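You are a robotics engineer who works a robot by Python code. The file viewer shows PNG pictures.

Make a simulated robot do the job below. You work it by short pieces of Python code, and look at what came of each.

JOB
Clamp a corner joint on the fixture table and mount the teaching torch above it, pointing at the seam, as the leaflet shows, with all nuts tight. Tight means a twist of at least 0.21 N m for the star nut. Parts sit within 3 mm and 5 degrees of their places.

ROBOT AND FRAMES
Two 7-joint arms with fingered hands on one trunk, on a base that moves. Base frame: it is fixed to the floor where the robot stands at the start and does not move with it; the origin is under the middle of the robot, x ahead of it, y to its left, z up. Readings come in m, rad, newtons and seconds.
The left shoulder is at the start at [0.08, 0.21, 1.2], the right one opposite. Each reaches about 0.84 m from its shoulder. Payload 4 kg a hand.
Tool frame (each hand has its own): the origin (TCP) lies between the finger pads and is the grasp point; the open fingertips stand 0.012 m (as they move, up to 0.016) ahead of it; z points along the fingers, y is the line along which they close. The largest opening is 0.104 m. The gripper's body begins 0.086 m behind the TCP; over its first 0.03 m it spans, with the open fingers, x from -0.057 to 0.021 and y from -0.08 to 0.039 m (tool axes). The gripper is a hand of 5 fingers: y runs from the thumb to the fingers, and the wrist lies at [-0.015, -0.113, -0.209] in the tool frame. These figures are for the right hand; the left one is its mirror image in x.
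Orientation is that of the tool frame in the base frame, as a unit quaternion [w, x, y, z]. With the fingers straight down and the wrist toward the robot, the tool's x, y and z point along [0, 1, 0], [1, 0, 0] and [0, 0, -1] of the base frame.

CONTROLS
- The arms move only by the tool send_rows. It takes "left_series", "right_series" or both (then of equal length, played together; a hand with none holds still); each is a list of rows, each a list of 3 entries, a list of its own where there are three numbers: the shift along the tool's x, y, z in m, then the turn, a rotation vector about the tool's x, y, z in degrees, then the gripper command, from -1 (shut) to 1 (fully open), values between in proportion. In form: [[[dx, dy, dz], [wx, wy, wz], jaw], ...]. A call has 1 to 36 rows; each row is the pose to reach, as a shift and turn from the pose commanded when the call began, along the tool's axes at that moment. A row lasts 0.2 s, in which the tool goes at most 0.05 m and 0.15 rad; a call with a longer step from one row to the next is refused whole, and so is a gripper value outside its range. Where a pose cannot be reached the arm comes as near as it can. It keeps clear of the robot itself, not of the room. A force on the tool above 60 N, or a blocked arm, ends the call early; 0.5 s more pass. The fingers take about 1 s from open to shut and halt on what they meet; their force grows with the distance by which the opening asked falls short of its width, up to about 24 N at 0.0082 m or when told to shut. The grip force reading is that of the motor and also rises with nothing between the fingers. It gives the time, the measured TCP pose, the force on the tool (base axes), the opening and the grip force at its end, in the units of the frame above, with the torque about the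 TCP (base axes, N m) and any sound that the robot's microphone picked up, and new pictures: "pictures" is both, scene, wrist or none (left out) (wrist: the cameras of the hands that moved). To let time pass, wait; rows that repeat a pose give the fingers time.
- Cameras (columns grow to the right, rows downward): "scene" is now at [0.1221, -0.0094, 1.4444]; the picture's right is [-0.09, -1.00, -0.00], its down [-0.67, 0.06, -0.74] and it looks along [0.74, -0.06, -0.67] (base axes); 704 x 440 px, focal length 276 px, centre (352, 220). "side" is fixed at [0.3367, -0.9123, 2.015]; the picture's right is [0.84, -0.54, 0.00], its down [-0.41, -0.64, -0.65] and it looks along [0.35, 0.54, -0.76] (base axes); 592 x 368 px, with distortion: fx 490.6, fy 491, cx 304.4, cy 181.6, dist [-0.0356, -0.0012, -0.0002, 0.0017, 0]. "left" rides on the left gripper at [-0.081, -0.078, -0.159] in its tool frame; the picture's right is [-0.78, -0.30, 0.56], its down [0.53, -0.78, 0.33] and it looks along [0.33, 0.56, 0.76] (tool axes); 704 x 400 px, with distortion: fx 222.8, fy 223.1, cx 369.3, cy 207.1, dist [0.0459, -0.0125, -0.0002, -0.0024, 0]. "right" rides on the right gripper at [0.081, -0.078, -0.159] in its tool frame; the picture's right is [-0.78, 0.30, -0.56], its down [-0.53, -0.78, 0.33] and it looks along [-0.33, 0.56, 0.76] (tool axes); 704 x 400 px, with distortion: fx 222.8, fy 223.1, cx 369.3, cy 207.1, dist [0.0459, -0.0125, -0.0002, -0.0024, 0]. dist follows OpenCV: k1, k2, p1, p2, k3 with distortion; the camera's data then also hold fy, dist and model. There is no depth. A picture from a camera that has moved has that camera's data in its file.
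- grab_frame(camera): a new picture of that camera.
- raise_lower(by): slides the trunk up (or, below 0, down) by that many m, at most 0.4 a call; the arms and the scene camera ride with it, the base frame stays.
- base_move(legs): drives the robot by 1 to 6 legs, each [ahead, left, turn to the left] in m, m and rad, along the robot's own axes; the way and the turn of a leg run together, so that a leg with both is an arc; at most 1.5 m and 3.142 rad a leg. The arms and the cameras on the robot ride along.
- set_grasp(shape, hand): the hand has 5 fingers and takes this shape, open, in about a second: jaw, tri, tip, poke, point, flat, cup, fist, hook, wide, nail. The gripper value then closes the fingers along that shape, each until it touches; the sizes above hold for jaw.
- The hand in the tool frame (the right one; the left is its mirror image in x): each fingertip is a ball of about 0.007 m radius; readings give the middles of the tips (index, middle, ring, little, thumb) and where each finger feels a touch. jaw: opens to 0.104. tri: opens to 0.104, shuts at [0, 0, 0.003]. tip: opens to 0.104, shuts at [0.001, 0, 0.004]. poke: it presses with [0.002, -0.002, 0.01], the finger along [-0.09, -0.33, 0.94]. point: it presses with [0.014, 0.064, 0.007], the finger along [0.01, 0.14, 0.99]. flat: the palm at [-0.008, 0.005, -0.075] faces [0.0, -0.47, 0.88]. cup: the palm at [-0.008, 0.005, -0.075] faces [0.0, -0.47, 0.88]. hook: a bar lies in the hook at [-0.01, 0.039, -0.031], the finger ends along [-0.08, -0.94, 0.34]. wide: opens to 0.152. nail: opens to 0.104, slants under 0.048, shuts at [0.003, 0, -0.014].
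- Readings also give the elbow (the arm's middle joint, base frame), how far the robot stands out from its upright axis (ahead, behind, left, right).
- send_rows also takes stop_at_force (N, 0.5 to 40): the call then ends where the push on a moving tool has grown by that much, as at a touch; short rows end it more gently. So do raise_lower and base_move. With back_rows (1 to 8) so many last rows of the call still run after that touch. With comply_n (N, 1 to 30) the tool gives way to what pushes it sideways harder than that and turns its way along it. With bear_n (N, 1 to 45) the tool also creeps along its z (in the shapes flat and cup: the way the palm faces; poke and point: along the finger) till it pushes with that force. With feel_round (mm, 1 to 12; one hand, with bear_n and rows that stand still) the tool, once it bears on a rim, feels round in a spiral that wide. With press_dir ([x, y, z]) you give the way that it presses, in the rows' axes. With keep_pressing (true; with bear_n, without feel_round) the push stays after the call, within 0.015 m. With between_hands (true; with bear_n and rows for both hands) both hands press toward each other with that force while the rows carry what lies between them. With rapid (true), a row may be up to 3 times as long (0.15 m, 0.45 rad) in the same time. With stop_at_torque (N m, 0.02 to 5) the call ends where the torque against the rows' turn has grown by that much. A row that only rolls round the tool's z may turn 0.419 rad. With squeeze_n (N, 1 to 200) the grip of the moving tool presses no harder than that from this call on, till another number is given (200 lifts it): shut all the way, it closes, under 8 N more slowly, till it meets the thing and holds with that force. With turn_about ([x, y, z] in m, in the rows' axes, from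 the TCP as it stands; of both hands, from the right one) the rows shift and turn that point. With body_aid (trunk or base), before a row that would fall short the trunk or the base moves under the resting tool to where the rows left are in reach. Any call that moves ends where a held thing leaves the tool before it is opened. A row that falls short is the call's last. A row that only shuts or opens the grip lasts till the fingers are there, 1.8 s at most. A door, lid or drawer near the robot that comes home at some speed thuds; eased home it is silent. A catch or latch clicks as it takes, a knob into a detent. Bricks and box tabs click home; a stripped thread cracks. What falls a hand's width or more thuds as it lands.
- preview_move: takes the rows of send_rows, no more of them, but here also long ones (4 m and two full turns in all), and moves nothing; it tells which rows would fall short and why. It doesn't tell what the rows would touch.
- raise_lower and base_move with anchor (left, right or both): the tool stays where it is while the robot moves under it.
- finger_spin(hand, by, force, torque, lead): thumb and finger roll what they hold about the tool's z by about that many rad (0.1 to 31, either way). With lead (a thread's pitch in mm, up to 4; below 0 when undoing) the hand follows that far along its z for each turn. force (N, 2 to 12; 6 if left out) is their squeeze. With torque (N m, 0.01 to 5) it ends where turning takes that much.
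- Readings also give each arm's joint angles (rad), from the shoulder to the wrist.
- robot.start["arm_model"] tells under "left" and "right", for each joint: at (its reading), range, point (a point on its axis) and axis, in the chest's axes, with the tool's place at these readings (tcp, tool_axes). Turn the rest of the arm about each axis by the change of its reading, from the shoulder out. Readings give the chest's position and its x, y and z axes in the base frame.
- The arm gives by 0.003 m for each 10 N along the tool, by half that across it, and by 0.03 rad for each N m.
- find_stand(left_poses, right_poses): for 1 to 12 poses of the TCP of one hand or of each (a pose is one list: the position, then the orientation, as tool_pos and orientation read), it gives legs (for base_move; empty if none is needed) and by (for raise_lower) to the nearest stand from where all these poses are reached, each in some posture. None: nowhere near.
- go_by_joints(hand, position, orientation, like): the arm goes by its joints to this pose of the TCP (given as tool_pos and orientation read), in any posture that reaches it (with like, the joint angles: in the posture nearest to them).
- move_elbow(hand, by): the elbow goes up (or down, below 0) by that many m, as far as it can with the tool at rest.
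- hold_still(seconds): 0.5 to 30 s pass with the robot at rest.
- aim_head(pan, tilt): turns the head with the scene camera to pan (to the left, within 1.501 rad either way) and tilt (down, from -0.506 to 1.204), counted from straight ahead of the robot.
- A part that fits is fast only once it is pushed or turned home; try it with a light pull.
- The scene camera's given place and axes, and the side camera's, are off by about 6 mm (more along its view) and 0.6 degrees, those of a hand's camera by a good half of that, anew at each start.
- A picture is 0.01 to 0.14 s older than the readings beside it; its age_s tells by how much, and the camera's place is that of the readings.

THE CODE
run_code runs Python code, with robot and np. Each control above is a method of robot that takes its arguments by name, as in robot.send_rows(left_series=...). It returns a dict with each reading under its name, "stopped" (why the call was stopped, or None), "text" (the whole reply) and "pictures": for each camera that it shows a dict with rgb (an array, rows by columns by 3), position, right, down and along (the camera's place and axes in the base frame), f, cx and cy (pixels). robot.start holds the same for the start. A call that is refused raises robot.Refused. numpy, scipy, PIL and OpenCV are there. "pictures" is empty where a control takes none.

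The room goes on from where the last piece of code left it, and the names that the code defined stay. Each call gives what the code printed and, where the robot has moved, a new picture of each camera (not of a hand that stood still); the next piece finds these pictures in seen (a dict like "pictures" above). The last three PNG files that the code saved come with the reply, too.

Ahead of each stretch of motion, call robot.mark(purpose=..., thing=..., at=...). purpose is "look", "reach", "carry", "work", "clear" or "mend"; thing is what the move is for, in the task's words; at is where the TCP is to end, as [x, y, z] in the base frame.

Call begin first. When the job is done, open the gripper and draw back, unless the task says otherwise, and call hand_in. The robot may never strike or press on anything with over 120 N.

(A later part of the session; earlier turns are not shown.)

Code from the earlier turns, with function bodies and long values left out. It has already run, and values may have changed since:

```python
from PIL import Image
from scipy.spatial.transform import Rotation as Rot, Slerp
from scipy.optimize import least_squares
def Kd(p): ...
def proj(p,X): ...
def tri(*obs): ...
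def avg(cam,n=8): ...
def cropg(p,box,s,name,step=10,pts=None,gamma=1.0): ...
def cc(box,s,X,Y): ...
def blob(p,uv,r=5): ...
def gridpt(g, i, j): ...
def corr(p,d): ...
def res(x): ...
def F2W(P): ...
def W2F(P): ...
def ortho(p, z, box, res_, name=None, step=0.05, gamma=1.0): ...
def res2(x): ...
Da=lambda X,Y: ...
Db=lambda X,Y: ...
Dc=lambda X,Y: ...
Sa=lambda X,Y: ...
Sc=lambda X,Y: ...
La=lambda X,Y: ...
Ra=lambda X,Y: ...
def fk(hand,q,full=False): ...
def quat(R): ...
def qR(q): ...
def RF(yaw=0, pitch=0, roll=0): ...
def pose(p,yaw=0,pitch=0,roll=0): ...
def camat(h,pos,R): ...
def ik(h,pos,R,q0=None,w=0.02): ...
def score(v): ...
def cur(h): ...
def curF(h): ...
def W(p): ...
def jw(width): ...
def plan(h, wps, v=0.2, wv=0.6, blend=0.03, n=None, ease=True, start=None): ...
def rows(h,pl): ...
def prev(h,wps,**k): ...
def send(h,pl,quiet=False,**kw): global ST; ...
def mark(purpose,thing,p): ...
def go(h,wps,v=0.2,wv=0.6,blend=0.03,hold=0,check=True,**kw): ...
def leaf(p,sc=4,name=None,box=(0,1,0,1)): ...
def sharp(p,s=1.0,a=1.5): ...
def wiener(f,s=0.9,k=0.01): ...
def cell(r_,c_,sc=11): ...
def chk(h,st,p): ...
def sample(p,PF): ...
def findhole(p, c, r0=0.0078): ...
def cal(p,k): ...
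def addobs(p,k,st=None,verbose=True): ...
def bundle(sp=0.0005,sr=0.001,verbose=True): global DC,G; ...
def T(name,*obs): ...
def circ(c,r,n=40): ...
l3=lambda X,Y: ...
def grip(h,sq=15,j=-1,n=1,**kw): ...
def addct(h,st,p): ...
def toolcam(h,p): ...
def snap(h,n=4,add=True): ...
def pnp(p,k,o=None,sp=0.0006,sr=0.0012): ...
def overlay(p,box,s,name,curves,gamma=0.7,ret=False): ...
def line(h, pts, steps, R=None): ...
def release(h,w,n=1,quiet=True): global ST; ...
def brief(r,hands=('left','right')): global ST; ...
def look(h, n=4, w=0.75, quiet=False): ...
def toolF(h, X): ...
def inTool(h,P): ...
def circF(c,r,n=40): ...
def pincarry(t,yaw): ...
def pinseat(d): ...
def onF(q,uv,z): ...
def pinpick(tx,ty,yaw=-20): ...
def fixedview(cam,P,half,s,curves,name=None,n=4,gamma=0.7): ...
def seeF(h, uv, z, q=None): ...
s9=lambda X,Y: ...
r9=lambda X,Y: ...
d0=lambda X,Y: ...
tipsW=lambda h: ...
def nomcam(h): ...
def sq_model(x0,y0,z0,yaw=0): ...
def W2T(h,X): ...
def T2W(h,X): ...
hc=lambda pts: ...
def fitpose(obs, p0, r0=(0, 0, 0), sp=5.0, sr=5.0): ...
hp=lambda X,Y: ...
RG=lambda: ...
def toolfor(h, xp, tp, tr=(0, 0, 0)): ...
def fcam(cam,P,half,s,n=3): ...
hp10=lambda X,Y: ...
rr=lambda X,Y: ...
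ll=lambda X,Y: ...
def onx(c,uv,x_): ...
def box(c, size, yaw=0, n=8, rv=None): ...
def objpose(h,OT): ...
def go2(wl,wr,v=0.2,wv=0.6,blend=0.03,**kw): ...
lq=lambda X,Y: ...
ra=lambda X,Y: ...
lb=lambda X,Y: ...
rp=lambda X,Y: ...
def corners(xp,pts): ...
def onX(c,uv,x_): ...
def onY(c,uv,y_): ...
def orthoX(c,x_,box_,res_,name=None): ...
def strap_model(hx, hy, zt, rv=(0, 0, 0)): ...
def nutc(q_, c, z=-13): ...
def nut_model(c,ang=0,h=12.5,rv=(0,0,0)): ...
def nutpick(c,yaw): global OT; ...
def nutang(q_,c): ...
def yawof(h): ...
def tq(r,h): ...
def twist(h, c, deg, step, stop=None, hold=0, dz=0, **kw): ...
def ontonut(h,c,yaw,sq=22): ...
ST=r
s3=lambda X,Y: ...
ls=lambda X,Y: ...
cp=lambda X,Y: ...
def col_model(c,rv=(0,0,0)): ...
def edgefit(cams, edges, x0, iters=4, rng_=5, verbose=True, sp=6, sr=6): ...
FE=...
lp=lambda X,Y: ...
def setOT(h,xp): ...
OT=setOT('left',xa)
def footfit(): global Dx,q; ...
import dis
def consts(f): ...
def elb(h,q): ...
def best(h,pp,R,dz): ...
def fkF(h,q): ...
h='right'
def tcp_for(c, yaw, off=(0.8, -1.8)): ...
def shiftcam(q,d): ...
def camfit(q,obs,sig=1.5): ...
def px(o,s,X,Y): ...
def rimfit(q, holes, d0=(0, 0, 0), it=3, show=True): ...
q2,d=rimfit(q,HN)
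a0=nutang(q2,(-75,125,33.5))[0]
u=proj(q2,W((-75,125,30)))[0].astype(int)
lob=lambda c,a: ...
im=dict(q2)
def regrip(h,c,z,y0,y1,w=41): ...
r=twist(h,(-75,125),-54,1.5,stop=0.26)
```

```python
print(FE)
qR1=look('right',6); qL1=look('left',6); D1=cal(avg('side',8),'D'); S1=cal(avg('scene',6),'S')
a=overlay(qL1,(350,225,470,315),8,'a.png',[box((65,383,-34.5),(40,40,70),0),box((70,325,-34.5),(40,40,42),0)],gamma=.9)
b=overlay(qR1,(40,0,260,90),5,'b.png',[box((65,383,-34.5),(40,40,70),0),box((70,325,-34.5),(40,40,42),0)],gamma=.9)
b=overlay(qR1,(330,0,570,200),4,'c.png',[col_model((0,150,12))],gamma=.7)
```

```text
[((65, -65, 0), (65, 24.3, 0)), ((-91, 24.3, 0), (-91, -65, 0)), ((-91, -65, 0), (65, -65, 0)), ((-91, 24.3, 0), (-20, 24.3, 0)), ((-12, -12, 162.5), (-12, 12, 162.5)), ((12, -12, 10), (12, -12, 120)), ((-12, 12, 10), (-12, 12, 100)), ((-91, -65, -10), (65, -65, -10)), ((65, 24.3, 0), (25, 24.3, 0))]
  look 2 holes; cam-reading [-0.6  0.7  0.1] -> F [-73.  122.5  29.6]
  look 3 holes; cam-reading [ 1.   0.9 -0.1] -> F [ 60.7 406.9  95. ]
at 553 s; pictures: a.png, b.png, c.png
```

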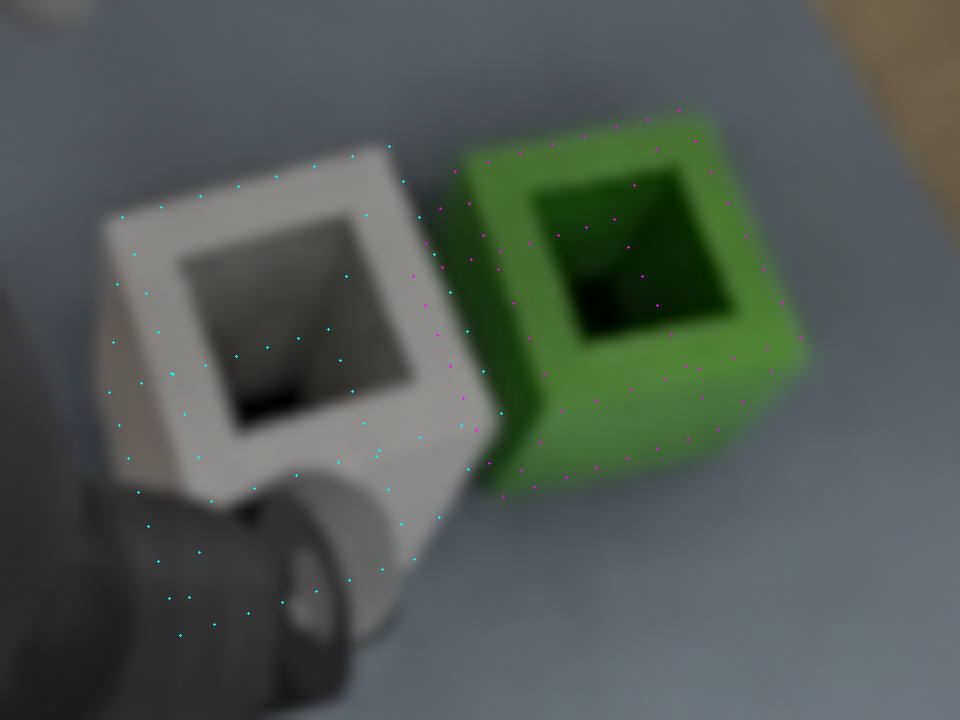

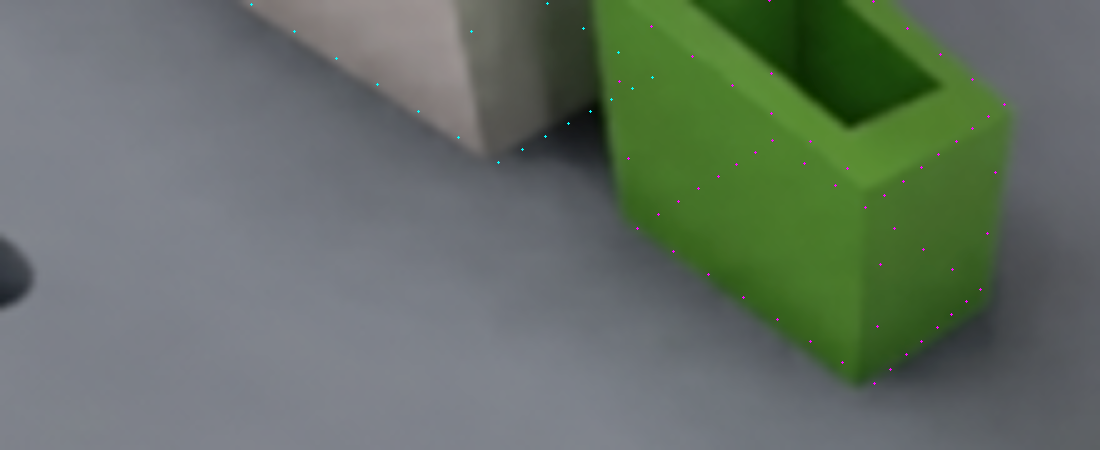

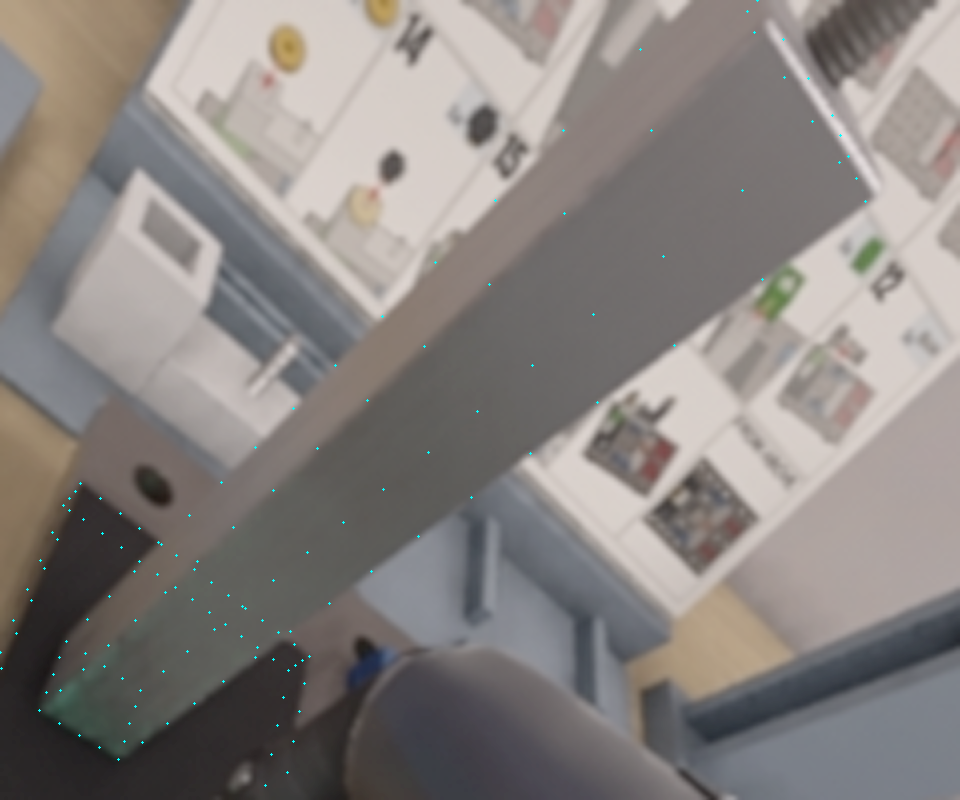

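```python
la=lambda X,Y: cc((350,225),8,X,Y); rb=lambda X,Y: cc((40,0),5,X,Y)
def sqp(x,y,yaw,s,sx,sy,z):
    a=np.radians(yaw); return (x+s/2*(sx*np.cos(a)-sy*np.sin(a)),y+s/2*(sx*np.sin(a)+sy*np.cos(a)),z)
def fsp(v):
    xw,yw,aw,hw,xg,yg,ag,hg,s,b=v[:10]; cl=shiftcam(qL1,v[10:13]); cr=shiftcam(qR1,v[13:16]); zb=-34.5
    O=[]
    for (sx,sy),uv in zip([(1,1),(1,-1),(-1,-1)],[(103,218),(385,146),(502,420)]): O.append((cl,sqp(xw,yw,aw,s,sx,sy,zb+hw),la(*uv)))
    for (sx,sy),uv in zip([(1,1),(1,-1),(-1,-1),(-1,1)],[(177,260),(352,213),(416,380),(237,436)]): O.append((cl,sqp(xw,yw,aw,b,sx,sy,zb+hw),la(*uv)))
    for (sx,sy),uv in zip([(1,1),(1,-1),(-1,-1),(-1,1)],[(460,152),(708,115),(810,355),(541,402)]): O.append((cl,sqp(xg,yg,ag,s,sx,sy,zb+hg),la(*uv)))
    for (sx,sy),uv in zip([(1,1),(1,-1),(-1,-1),(-1,1)],[(529,191),(681,165),(738,314),(580,343)]): O.append((cl,sqp(xg,yg,ag,b,sx,sy,zb+hg),la(*uv)))
    O+=[(cl,sqp(xg,yg,ag,s,-1,1,zb),la(490,492)),(cr,sqp(xg,yg,ag,s,-1,-1,zb+hg),rb(866,187)),(cr,sqp(xg,yg,ag,s,1,-1,zb+hg),rb(1015,108)),(cr,sqp(xg,yg,ag,b,-1,-1,zb+hg),rb(850,130)),(cr,sqp(xg,yg,ag,b,1,-1,zb+hg),rb(945,87)),(cr,sqp(xg,yg,ag,s,-1,-1,zb),rb(860,385)),(cr,sqp(xg,yg,ag,s,-1,1,zb),rb(620,215)),(cr,sqp(xw,yw,aw,s,-1,-1,zb),rb(487,158))]
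    return np.r_[np.concatenate([(proj(c,W(P))[0]-uv)/0.6 for c,P,uv in O]),v[10:16]/1.0]
s=least_squares(fsp,np.r_[65,383,0,70,70,325,-3,42,40,25,np.zeros(6)]); print(np.round(s.x,2)); print(np.round(s.fun*0.6,1))
SP=s.x
def tube(x,s=40,b=25,H=70):
    # x: pose of top centre
    c=np.array(x[:3]); Rm=Rot.from_rotvec(np.radians(x[3:6])).as_matrix(); t=np.linspace(-1,1,9); P=[]
    for w,z in ((s,0),(b,0),(s,-H)):
        for k in (-1,1):
            P+=[(k*w/2,u*w/2,z) for u in t]+[(u*w/2,k*w/2,z) for u in t]
    for k in (-1,1):
        for m in (-1,1): P+=[(k*s/2,m*s/2,-H*(u+1)/2) for u in t]
    return np.array([W(c+Rm@np.array(p)) for p in P])
xW=np.array([SP[0],SP[1],SP[3]-34.5,0,0,SP[2]]); xG=np.array([SP[4],SP[5],SP[7]-34.5,0,0,SP[6]])
cur_=[tube(xW,SP[8],SP[9],SP[3]),tube(xG,SP[8],SP[9],SP[7])]
u=proj(D1,W((65,350,0)))[0].astype(int)
a=overlay(D1,(u[0]-25,u[1]-25,u[0]+25,u[1]+25),14,None,cur_,gamma=.9)
u=proj(S1,W((65,330,0)))[0].astype(int)
b=overlay(S1,(u[0]-25,u[1]-25,u[0]+25,u[1]+25),14,None,cur_,gamma=.9)
Image.fromarray(np.hstack([a,b])).save('a.png')
```

```text
[ 64.77 384.7    0.17  69.57  69.54 324.74  -5.66  43.67  41.66  25.26   0.     0.23   0.06  -0.    -0.23  -0.32]
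[ 0.2  0.2 -0.3 -0.1 -0.3  0.4  0.2 -0.3 -0.3 -0.3  0.2  0.1  0.1 -0.1  0.3 -0.1 -0.4 -0.5  0.1  0.2  0.8  0.5 -0.3 -0.2 -0.6 -0.1 -0.  -0.1  0.1 -0.1 -0.1
  0.5 -0.1 -0.1  0.3  0.5 -0.2 -0.  -0.  -0.2 -0.5  0.2  0.6 -0.4 -0.1  0.1  0.   0.1  0.  -0.  -0.1 -0.2]
at 553 s; pictures: a.png
```

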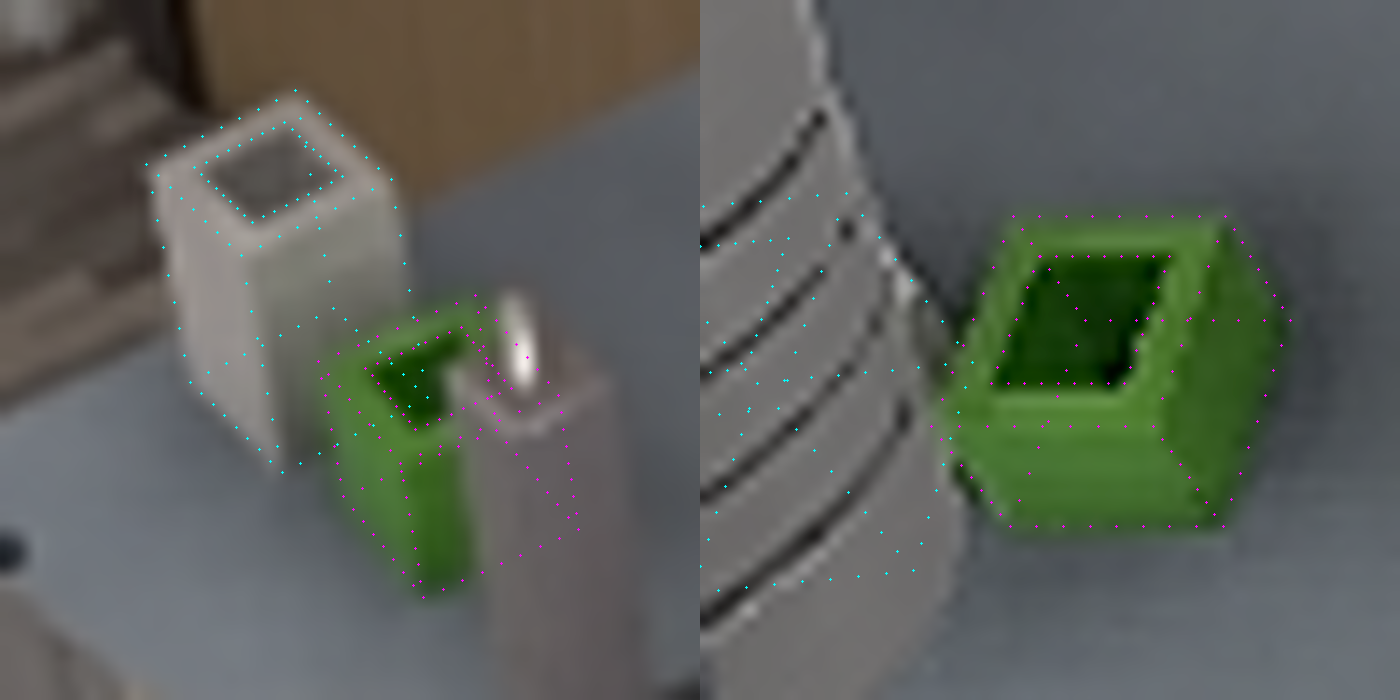

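```python
mark('clear','star nut on the column foot',(150,-335,100))
release('right',50)
Rs=RF(0.2,0,-40)
mark('reach','white spacer',(64.8,387,22))
r=go2([((64.8,392,60),Rs,jw(60)),((64.8,387,22),Rs,jw(60))],[((-76,118,90),RF(0),jw(50)),((-70,0,130),RF(0),jw(50)),((20,-230,130),RF(-5),jw(54)),((150,-335,100),RF(-10),jw(54))],v=0.2,blend=0.04)
q=look('left',5)
u=proj(q,W((65,385,20)))[0].astype(int)
overlay(q,(u[0]-70,u[1]-70,u[0]+70,u[1]+70),6,'a.png',[tube(xW,41.5,25.3,69.6),np.array(tipsW('left'))],gamma=.8)
print(np.round(W2F(np.array(tipsW('left')))*1000,1))
```

```text
t 559.2
  L F [ 65.5 385.9  22.7] ypr [ -0.1  -0.1 -40. ] f [-1.3, -0.7, 0.2] tq [0.01, 0.01, 0.01] w 60.2 gf 0.0
  R F [ 153.6 -332.1   99.8] ypr [-9.6 -0.3  0.2] f [-0.1, 0.3, -0.7] tq [0.04, -0.01, 0.01] w 53.3 gf 0.1
  look 2 holes; cam-reading [0.9 1.3 0.5] -> F [ 66.3 386.8  23.1]
[[103.4 378.9  24.6]
 [103.2 391.2  13.6]
 [ 59.5 441.1  49.6]
 [ 57.  454.2  47.1]
 [ 28.8 384.5  21.2]]
at 559 s; pictures: scene, right, left, side, a.png
```

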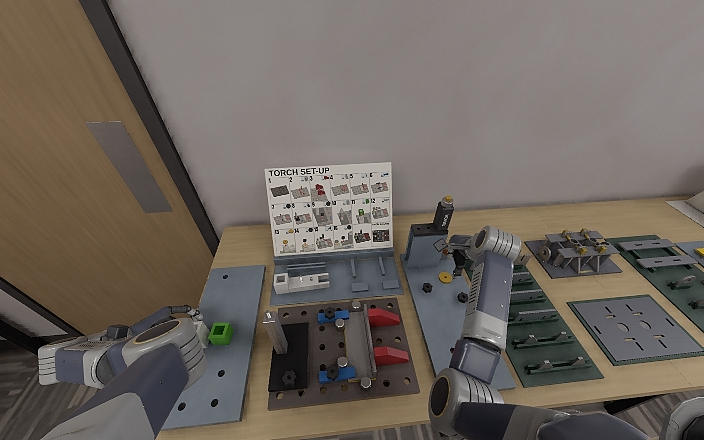

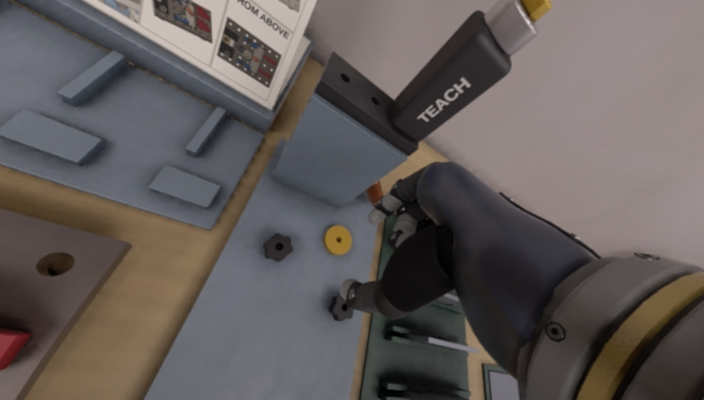

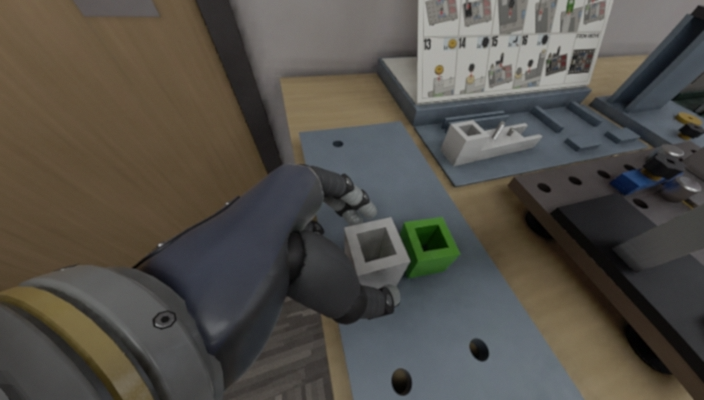

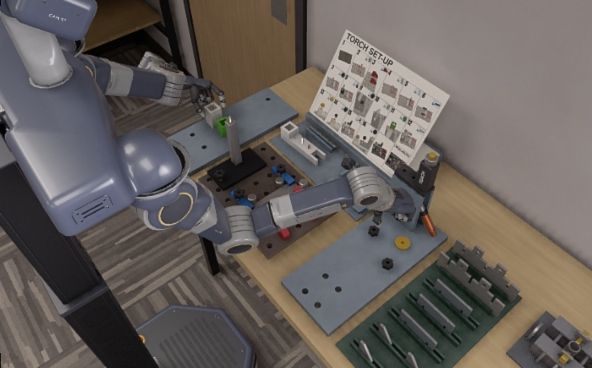

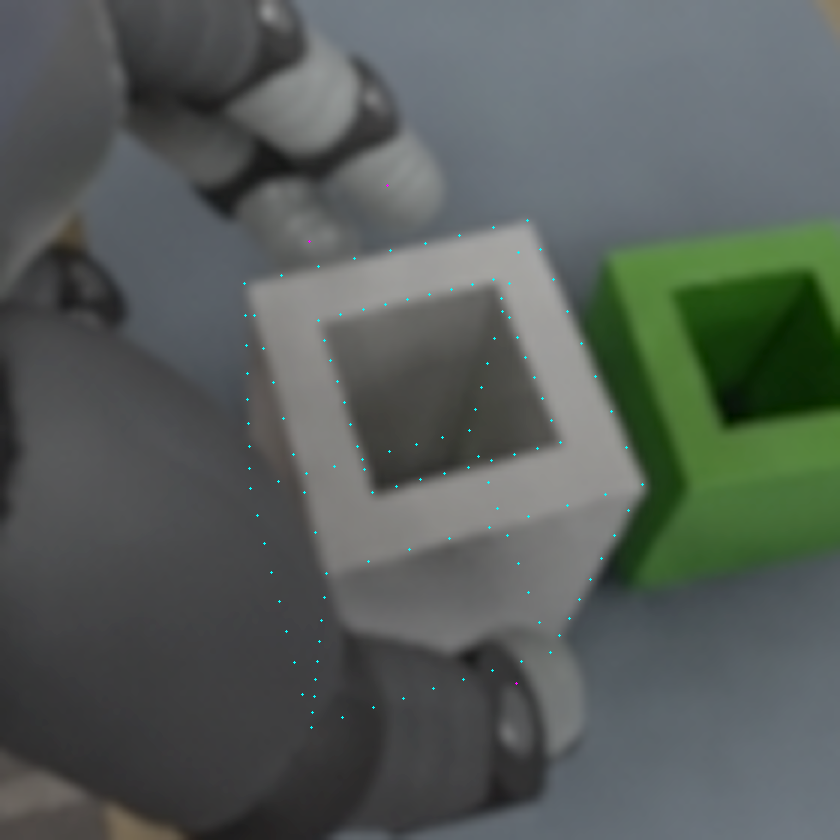

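```python
h='left'
grip(h,16)
def tube_edges(s,b,H):
    E=[]
    for w in (s,b):
        a=w/2; E+=[((a,-a,0),(a,a,0)),((-a,-a,0),(a,-a,0)),((-a,-a,0),(-a,a,0)),((-a,a,0),(a,a,0))]
    a=s/2
    E+=[((-a,-a,0),(-a,-a,-H)),((a,-a,0),(a,-a,-H)),((-a,a,0),(-a,a,-H)),((-a,-a,-H),(-a,a,-H)),((-a,-a,-H),(a,-a,-H))]
    return E
TE=tube_edges(41.3,25.3,69.6)
q=look('left',6)
x1=edgefit([(q,1,[0,1,2,3,4,5,6,7])],TE,xW,rng_=3,sp=1.5,sr=0.5)
u=proj(q,W((65,385,20)))[0].astype(int)
overlay(q,(u[0]-70,u[1]-70,u[0]+70,u[1]+70),6,'a.png',[tube(x1,41.3,25.3,69.6),np.array(tipsW('left'))],gamma=.8)
```

```text
t 560.9
  L F [ 65.4 386.2  22.4] ypr [  0.1  -0.1 -40. ] f [0.2, 1.1, -0.3] tq [0.03, 0.04, 0.0] w 35.8 gf 16.4
  > left_touch: [[-0.0093, 0.0202, 0.0039], [0.0081, 0.0205, 0.0032], -, -, [-0.0003, -0.0219, 0.0027]]
  tips [[-9.4, 25.1, 4.7], [8.6, 25.2, 4.0], [0.4, -26.9, 2.8]]
  look 3 holes; cam-reading [0.8 1.5 0.6] -> F [ 66.1 387.2  22.9]
edgefit [ 63.76 385.02  35.85  -0.03   0.16  -0.94] n 40 inl 0.98
at 561 s; pictures: scene, left, side, a.png
```

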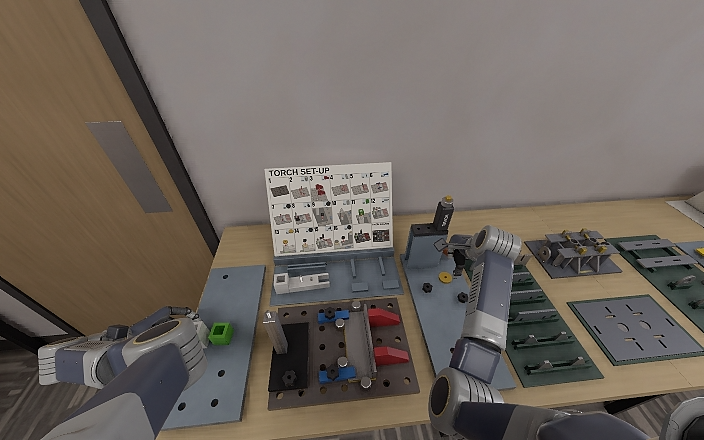

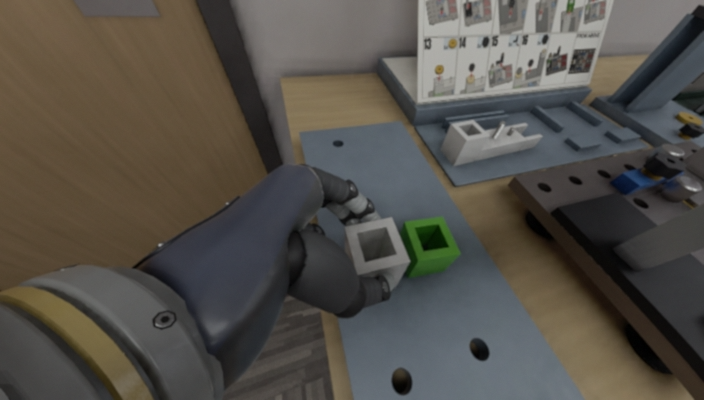

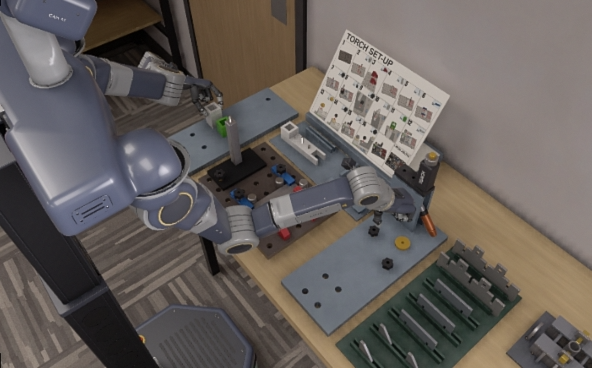

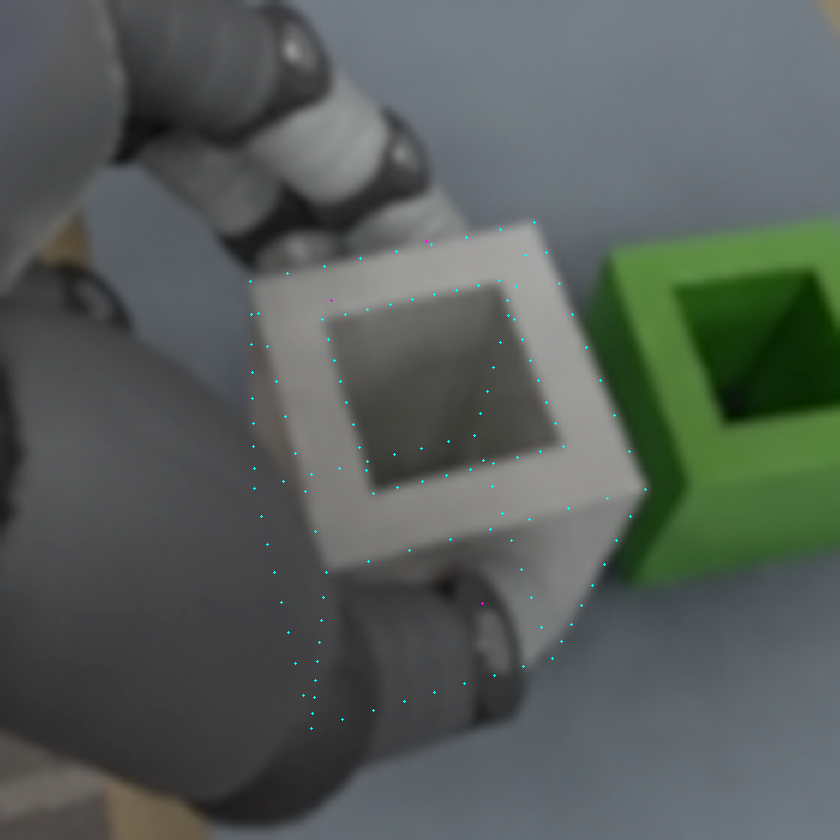

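```python
x1=np.array([64.1,385.0,35.2,0,0,-0.8]); setOT(h,x1)
p,R=toolfor(h,x1,(0,150,184+69.6),(0,0,0)); print(p)
c=curF(h); R0=cur(h)[1]
mark('carry','white spacer',(p[0],p[1],69))
wps=[((c[0],c[1]+4,c[2]+70),R0,-1),((25,290,250),R,-1),((p[0],p[1]+40,283),R,-1),((p[0],p[1],280),R,-1),((p[0],p[1],p[2]),R,-1)]
prev(h,wps,v=0.18,blend=0.02)
r=go(h,wps,v=0.18,blend=0.02,hold=1)
print(np.round(W2F(np.array(ST['left_elbow']))*1000),ST['left_joint angles'])
q=look('left',6)
xo=objpose(h,OT); print(xo)
x1=edgefit([(q,1,[0,1,2,3,4,5,6,7])],TE,xo,rng_=3,sp=1.5,sr=0.5)
u=proj(q,W((0,150,220)))[0].astype(int)
overlay(q,(u[0]-70,u[1]-60,u[0]+70,u[1]+80),6,'a.png',[tube(x1,41.3,25.3,69.6),col_model((0,150,12))],gamma=.8)
```

```text
[  1.9424 152.2482 241.255 ]
15 every row is in reach
left fingertips at the last pose, as now bent (base frame): [[0.748, 0.042, 1.148], [0.746, 0.055, 1.137], [0.707, 0.105, 1.175], [0.705, 0.116, 1.173], [0.695, 0.043, 1.143]]
t 565.1
  L F [  0.9 152.3 240.6] ypr [  1.    0.3 -40.1] f [-0.4, 0.2, -1.3] tq [0.01, -0.01, -0.02] w 35.9 gf 16.5
  > left_touch: [[-0.008, 0.0209, 0.0036], [0.0095, 0.0208, 0.0038], -, -, [-0.0009, -0.0217, 0.0028]]
[-116.   29.  529.] [-0.599, 1.698, 2.051, 2.103, -0.724, -1.705, -1.382]
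  look 7 holes; cam-reading [1.4 0.6 0.4] -> F [  2.  152.6 240.9]
[ -1.1496 156.5736 241.7074 -40.3485  -0.0492   2.0789]
edgefit [ -0.94 157.33 240.66 -40.4    0.01   5.29] n 17 inl 0.7
at 565 s; pictures: scene, left, side, a.png
```

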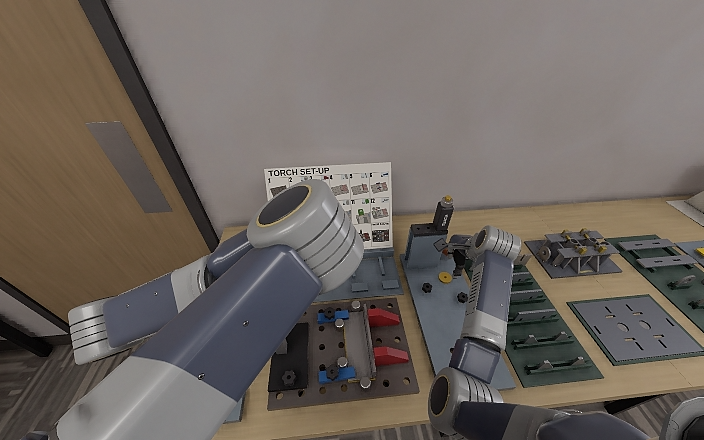

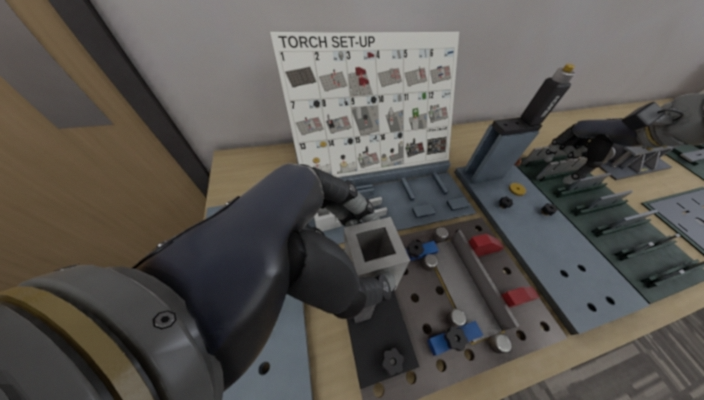

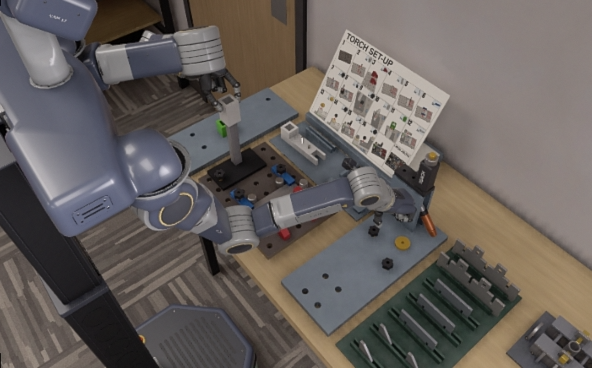

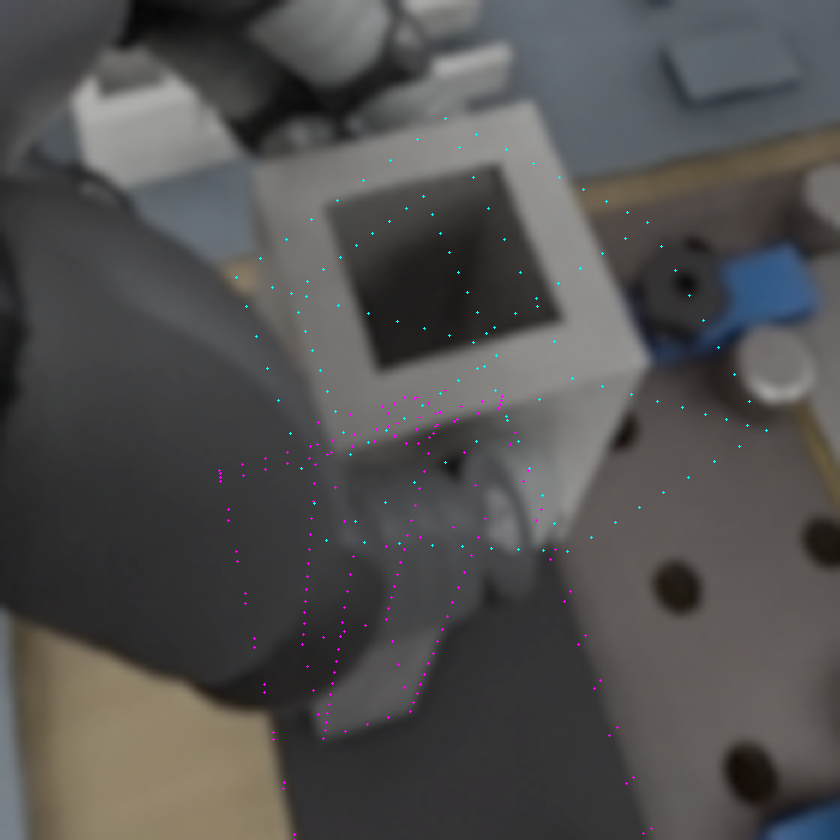

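```python
Dx=cal(avg('side',8),'D')
x1=edgefit([(q,1,[0,1,2,3,4,5,6,7])],TE,np.array([0,150.3,253.3,0,0,0.]),rng_=3,sp=1.5,sr=0.5)
x2=edgefit([(q,1,[0,1,2,3,4,5,6,7,8]),(Dx,1,[9,10,11,12])],TE,x1,rng_=3,sp=1.5,sr=2)
print(corners(x2,[(0,0,-69.6)]))
u=proj(q,W((0,150,220)))[0].astype(int)
a=overlay(q,(u[0]-60,u[1]-55,u[0]+60,u[1]+75),6,None,[tube(x2,41.3,25.3,69.6),col_model((0,150,12))],gamma=.8)
u=proj(Dx,W((0,150,200)))[0].astype(int)
b=overlay(Dx,(u[0]-22,u[1]-33,u[0]+22,u[1]+32),12,None,[tube(x2,41.3,25.3,69.6),col_model((0,150,12))],gamma=.8)
Image.fromarray(np.hstack([a,b])).save('a.png')
```

```text
edgefit [  0.14 150.5  253.34  -0.13   0.15   1.24] n 40 inl 0.96
edgefit [  0.57 150.3  252.44  -1.17   0.42   1.35] n 85 inl 0.91
[[  0.0757 148.8779 182.8567]]
at 565 s; pictures: a.png
```

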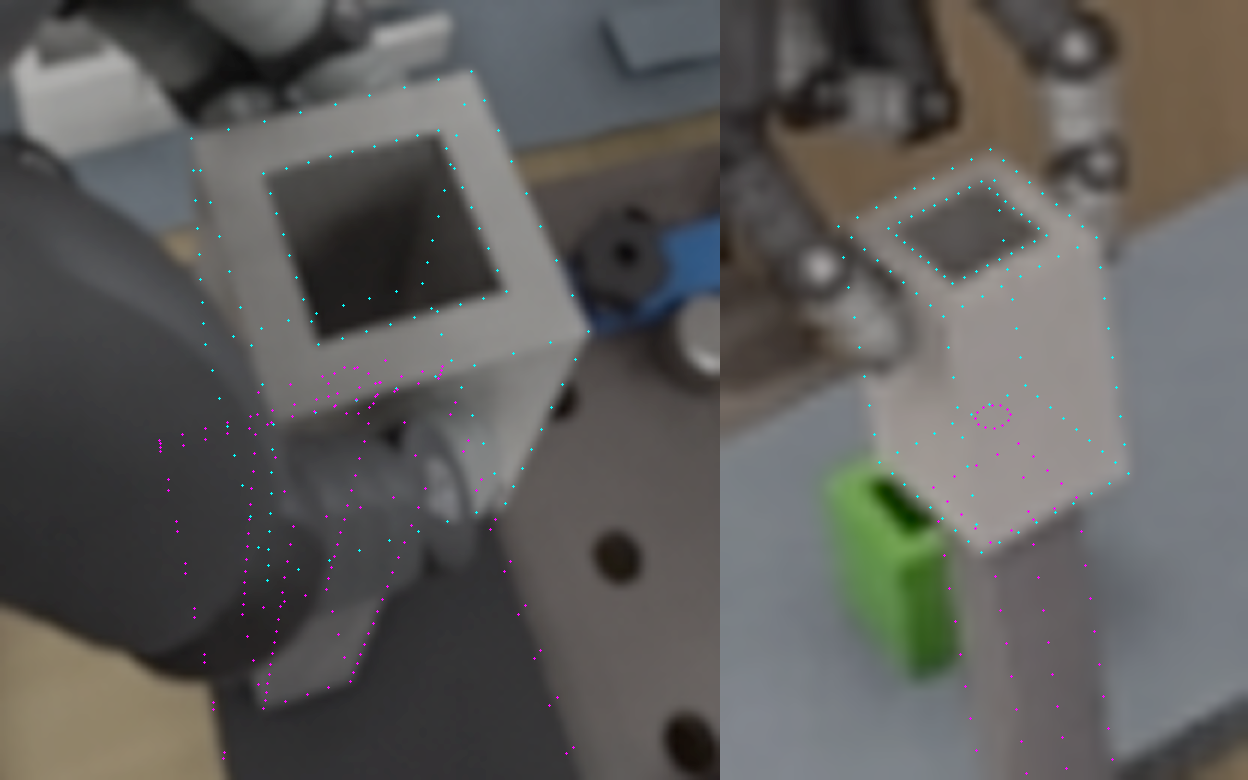

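```python
x3=np.array([0.3,150.4,253,-0.5,0.2,1.3]); OT=setOT(h,x3)
p,R=toolfor(h,x3,(0.2,150.4,250),(-0.2,0.1,0))
pl=line(h,[p,p+[0,0,-10],p+[0,0,-25]],[1.5,1.5,3],R=R)
r=send(h,pl,stop_at_force=3.5)
print(objpose(h,OT))
```

```text
t 568.2
  L F [  0.6 152.  212.5] ypr [ -0.1  -0.  -39.5] f [-0.1, -0.7, -1.7] tq [0.01, 0.01, 0.0] w 35.7 gf 15.7
  > left_touch: [[-0.0086, 0.0207, 0.0045], [0.0091, 0.0206, 0.0033], -, -, [-0.0003, -0.0222, 0.0037]]
[ -1.015  149.7009 224.5816   0.044    0.4681   0.2297]
at 568 s; pictures: scene, left, side
```

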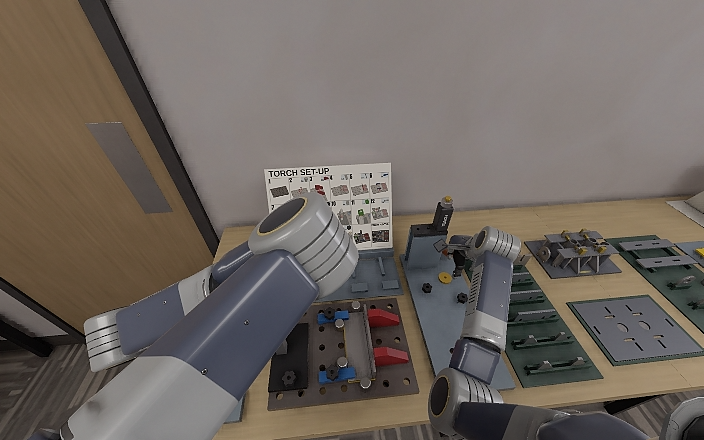

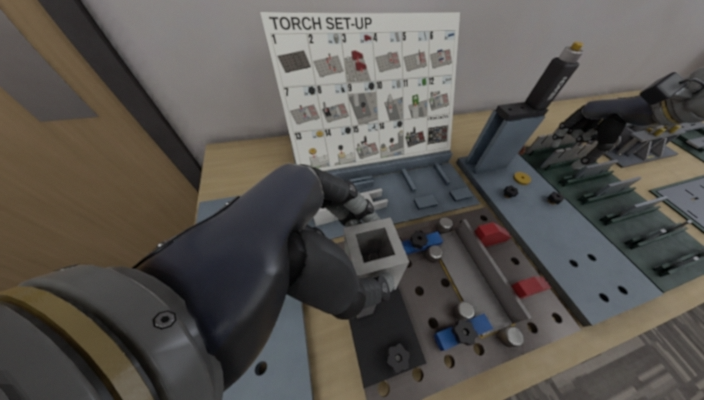

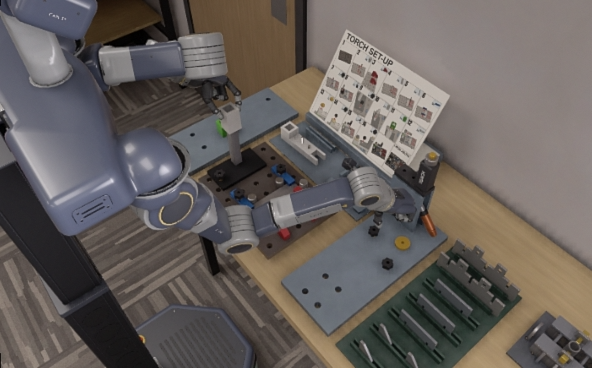

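```python
c=curF(h); t=np.array([1.2,152.2,0])
pl=line(h,[t+[0,0,180],t+[0,0,76],t+[0,0,66.5]],[5,5,2],R=cur(h)[1]); print(len(pl))
r=send(h,pl,stop_at_force=5)
print(objpose(h,OT)); print(np.round(W2F(np.array(ST['left_elbow']))*1000),ST['left_joint angles'])
```

```text
33
t 575.5 STOP: stopped in row 33 (left hand): the force on the tool changed by as much as was asked; the commanded pose now l
  L F [  1.8 151.5  70.9] ypr [ -0.1   0.1 -39.5] f [-0.1, 1.3, -0.4] tq [0.03, -0.02, 0.0] w 35.7 gf 15.9
  > left_touch: [[-0.0076, 0.02, 0.0037], [0.0085, 0.0191, 0.0026], -, -, [-0.0009, -0.0232, 0.0028]]
[  0.0956 149.1709  82.9756   0.0613   0.287    0.2043]
[-102.   54.  404.] [-0.506, 1.269, 2.372, 1.731, -0.365, -1.571, -1.557]
at 575 s; pictures: scene, left, side
```

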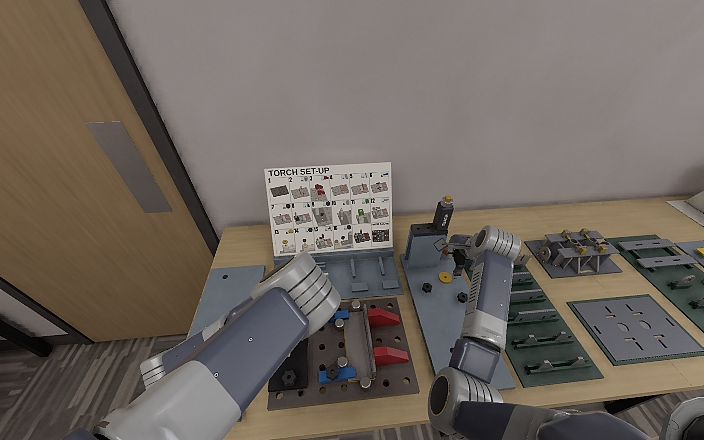

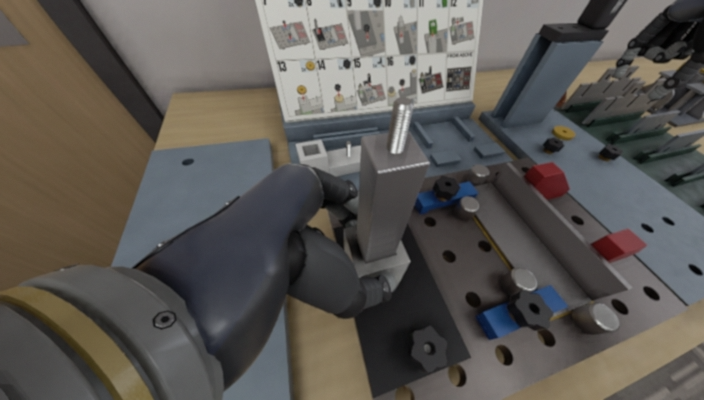

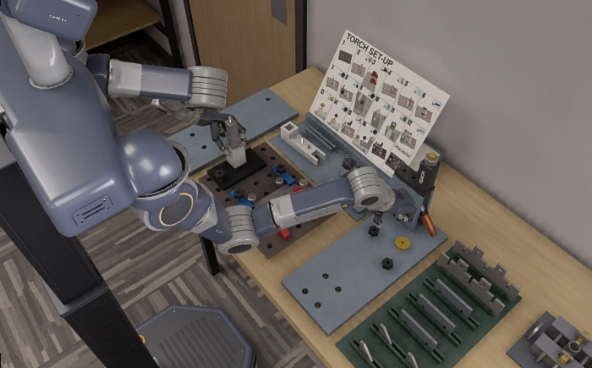

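```python
qCol=look('left',6)
mark('clear','white spacer',(5,215,100))
release(h,60)
Rg=RF(-5.7,0,-40)
Rg=RG()@Rot.from_euler('z',-5.7,degrees=True).as_matrix()@RG().T@RF(0,0,-40)
a=np.radians(-5.7); pg=np.array([69.5-2.2*np.sin(a),324.7+2.2*np.cos(a),-3])
mark('reach','green spacer',pg)
r=go(h,[((2,215,100),cur(h)[1],jw(60)),(pg+[0,8,75],Rg,jw(60)),(pg,Rg,jw(60))],v=0.16,blend=0.025,hold=1)
q=look('left',5)
TG=tube_edges(41.3,25.3,43.7)
x1=edgefit([(q,1,[0,1,2,3,4,5,6,7])],TG,xG,rng_=3,sp=1.5,sr=0.5)
u=proj(q,W((69,325,0)))[0].astype(int)
overlay(q,(u[0]-70,u[1]-70,u[0]+70,u[1]+70),6,'a.png',[tube(x1,41.3,25.3,43.7),np.array(tipsW('left'))],gamma=.8)
print(np.round(W2F(np.array(tipsW('left')))*1000,1))
overlay(qCol,(340,80,450,200),7,'b.png',[col_model((0,150,12))],gamma=.8)
```

```text
look 4 holes; cam-reading [ 0.3  0.9 -0.2] -> F [  2.1 152.1  70.8]
t 579.8
  L F [ 71.6 327.3  -5.4] ypr [ -5.7   0.1 -40.3] f [0.2, 0.5, 0.8] tq [0.0, 0.0, 0.02] w 59.7 gf 0.0
  look 2 holes; cam-reading [0.4 0.7 1.5] -> F [ 72.  327.8  -4.3]
edgefit [ 68.61 324.58   9.78   0.39  -0.27  -4.93] n 40 inl 0.98
[[107.8 314.8  -2.3]
 [108.9 328.2 -13.3]
 [ 70.6 384.   22.3]
 [ 70.1 396.5  18.8]
 [ 34.2 329.6  -6.5]]
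at 580 s; pictures: scene, left, side, a.png, b.png
```

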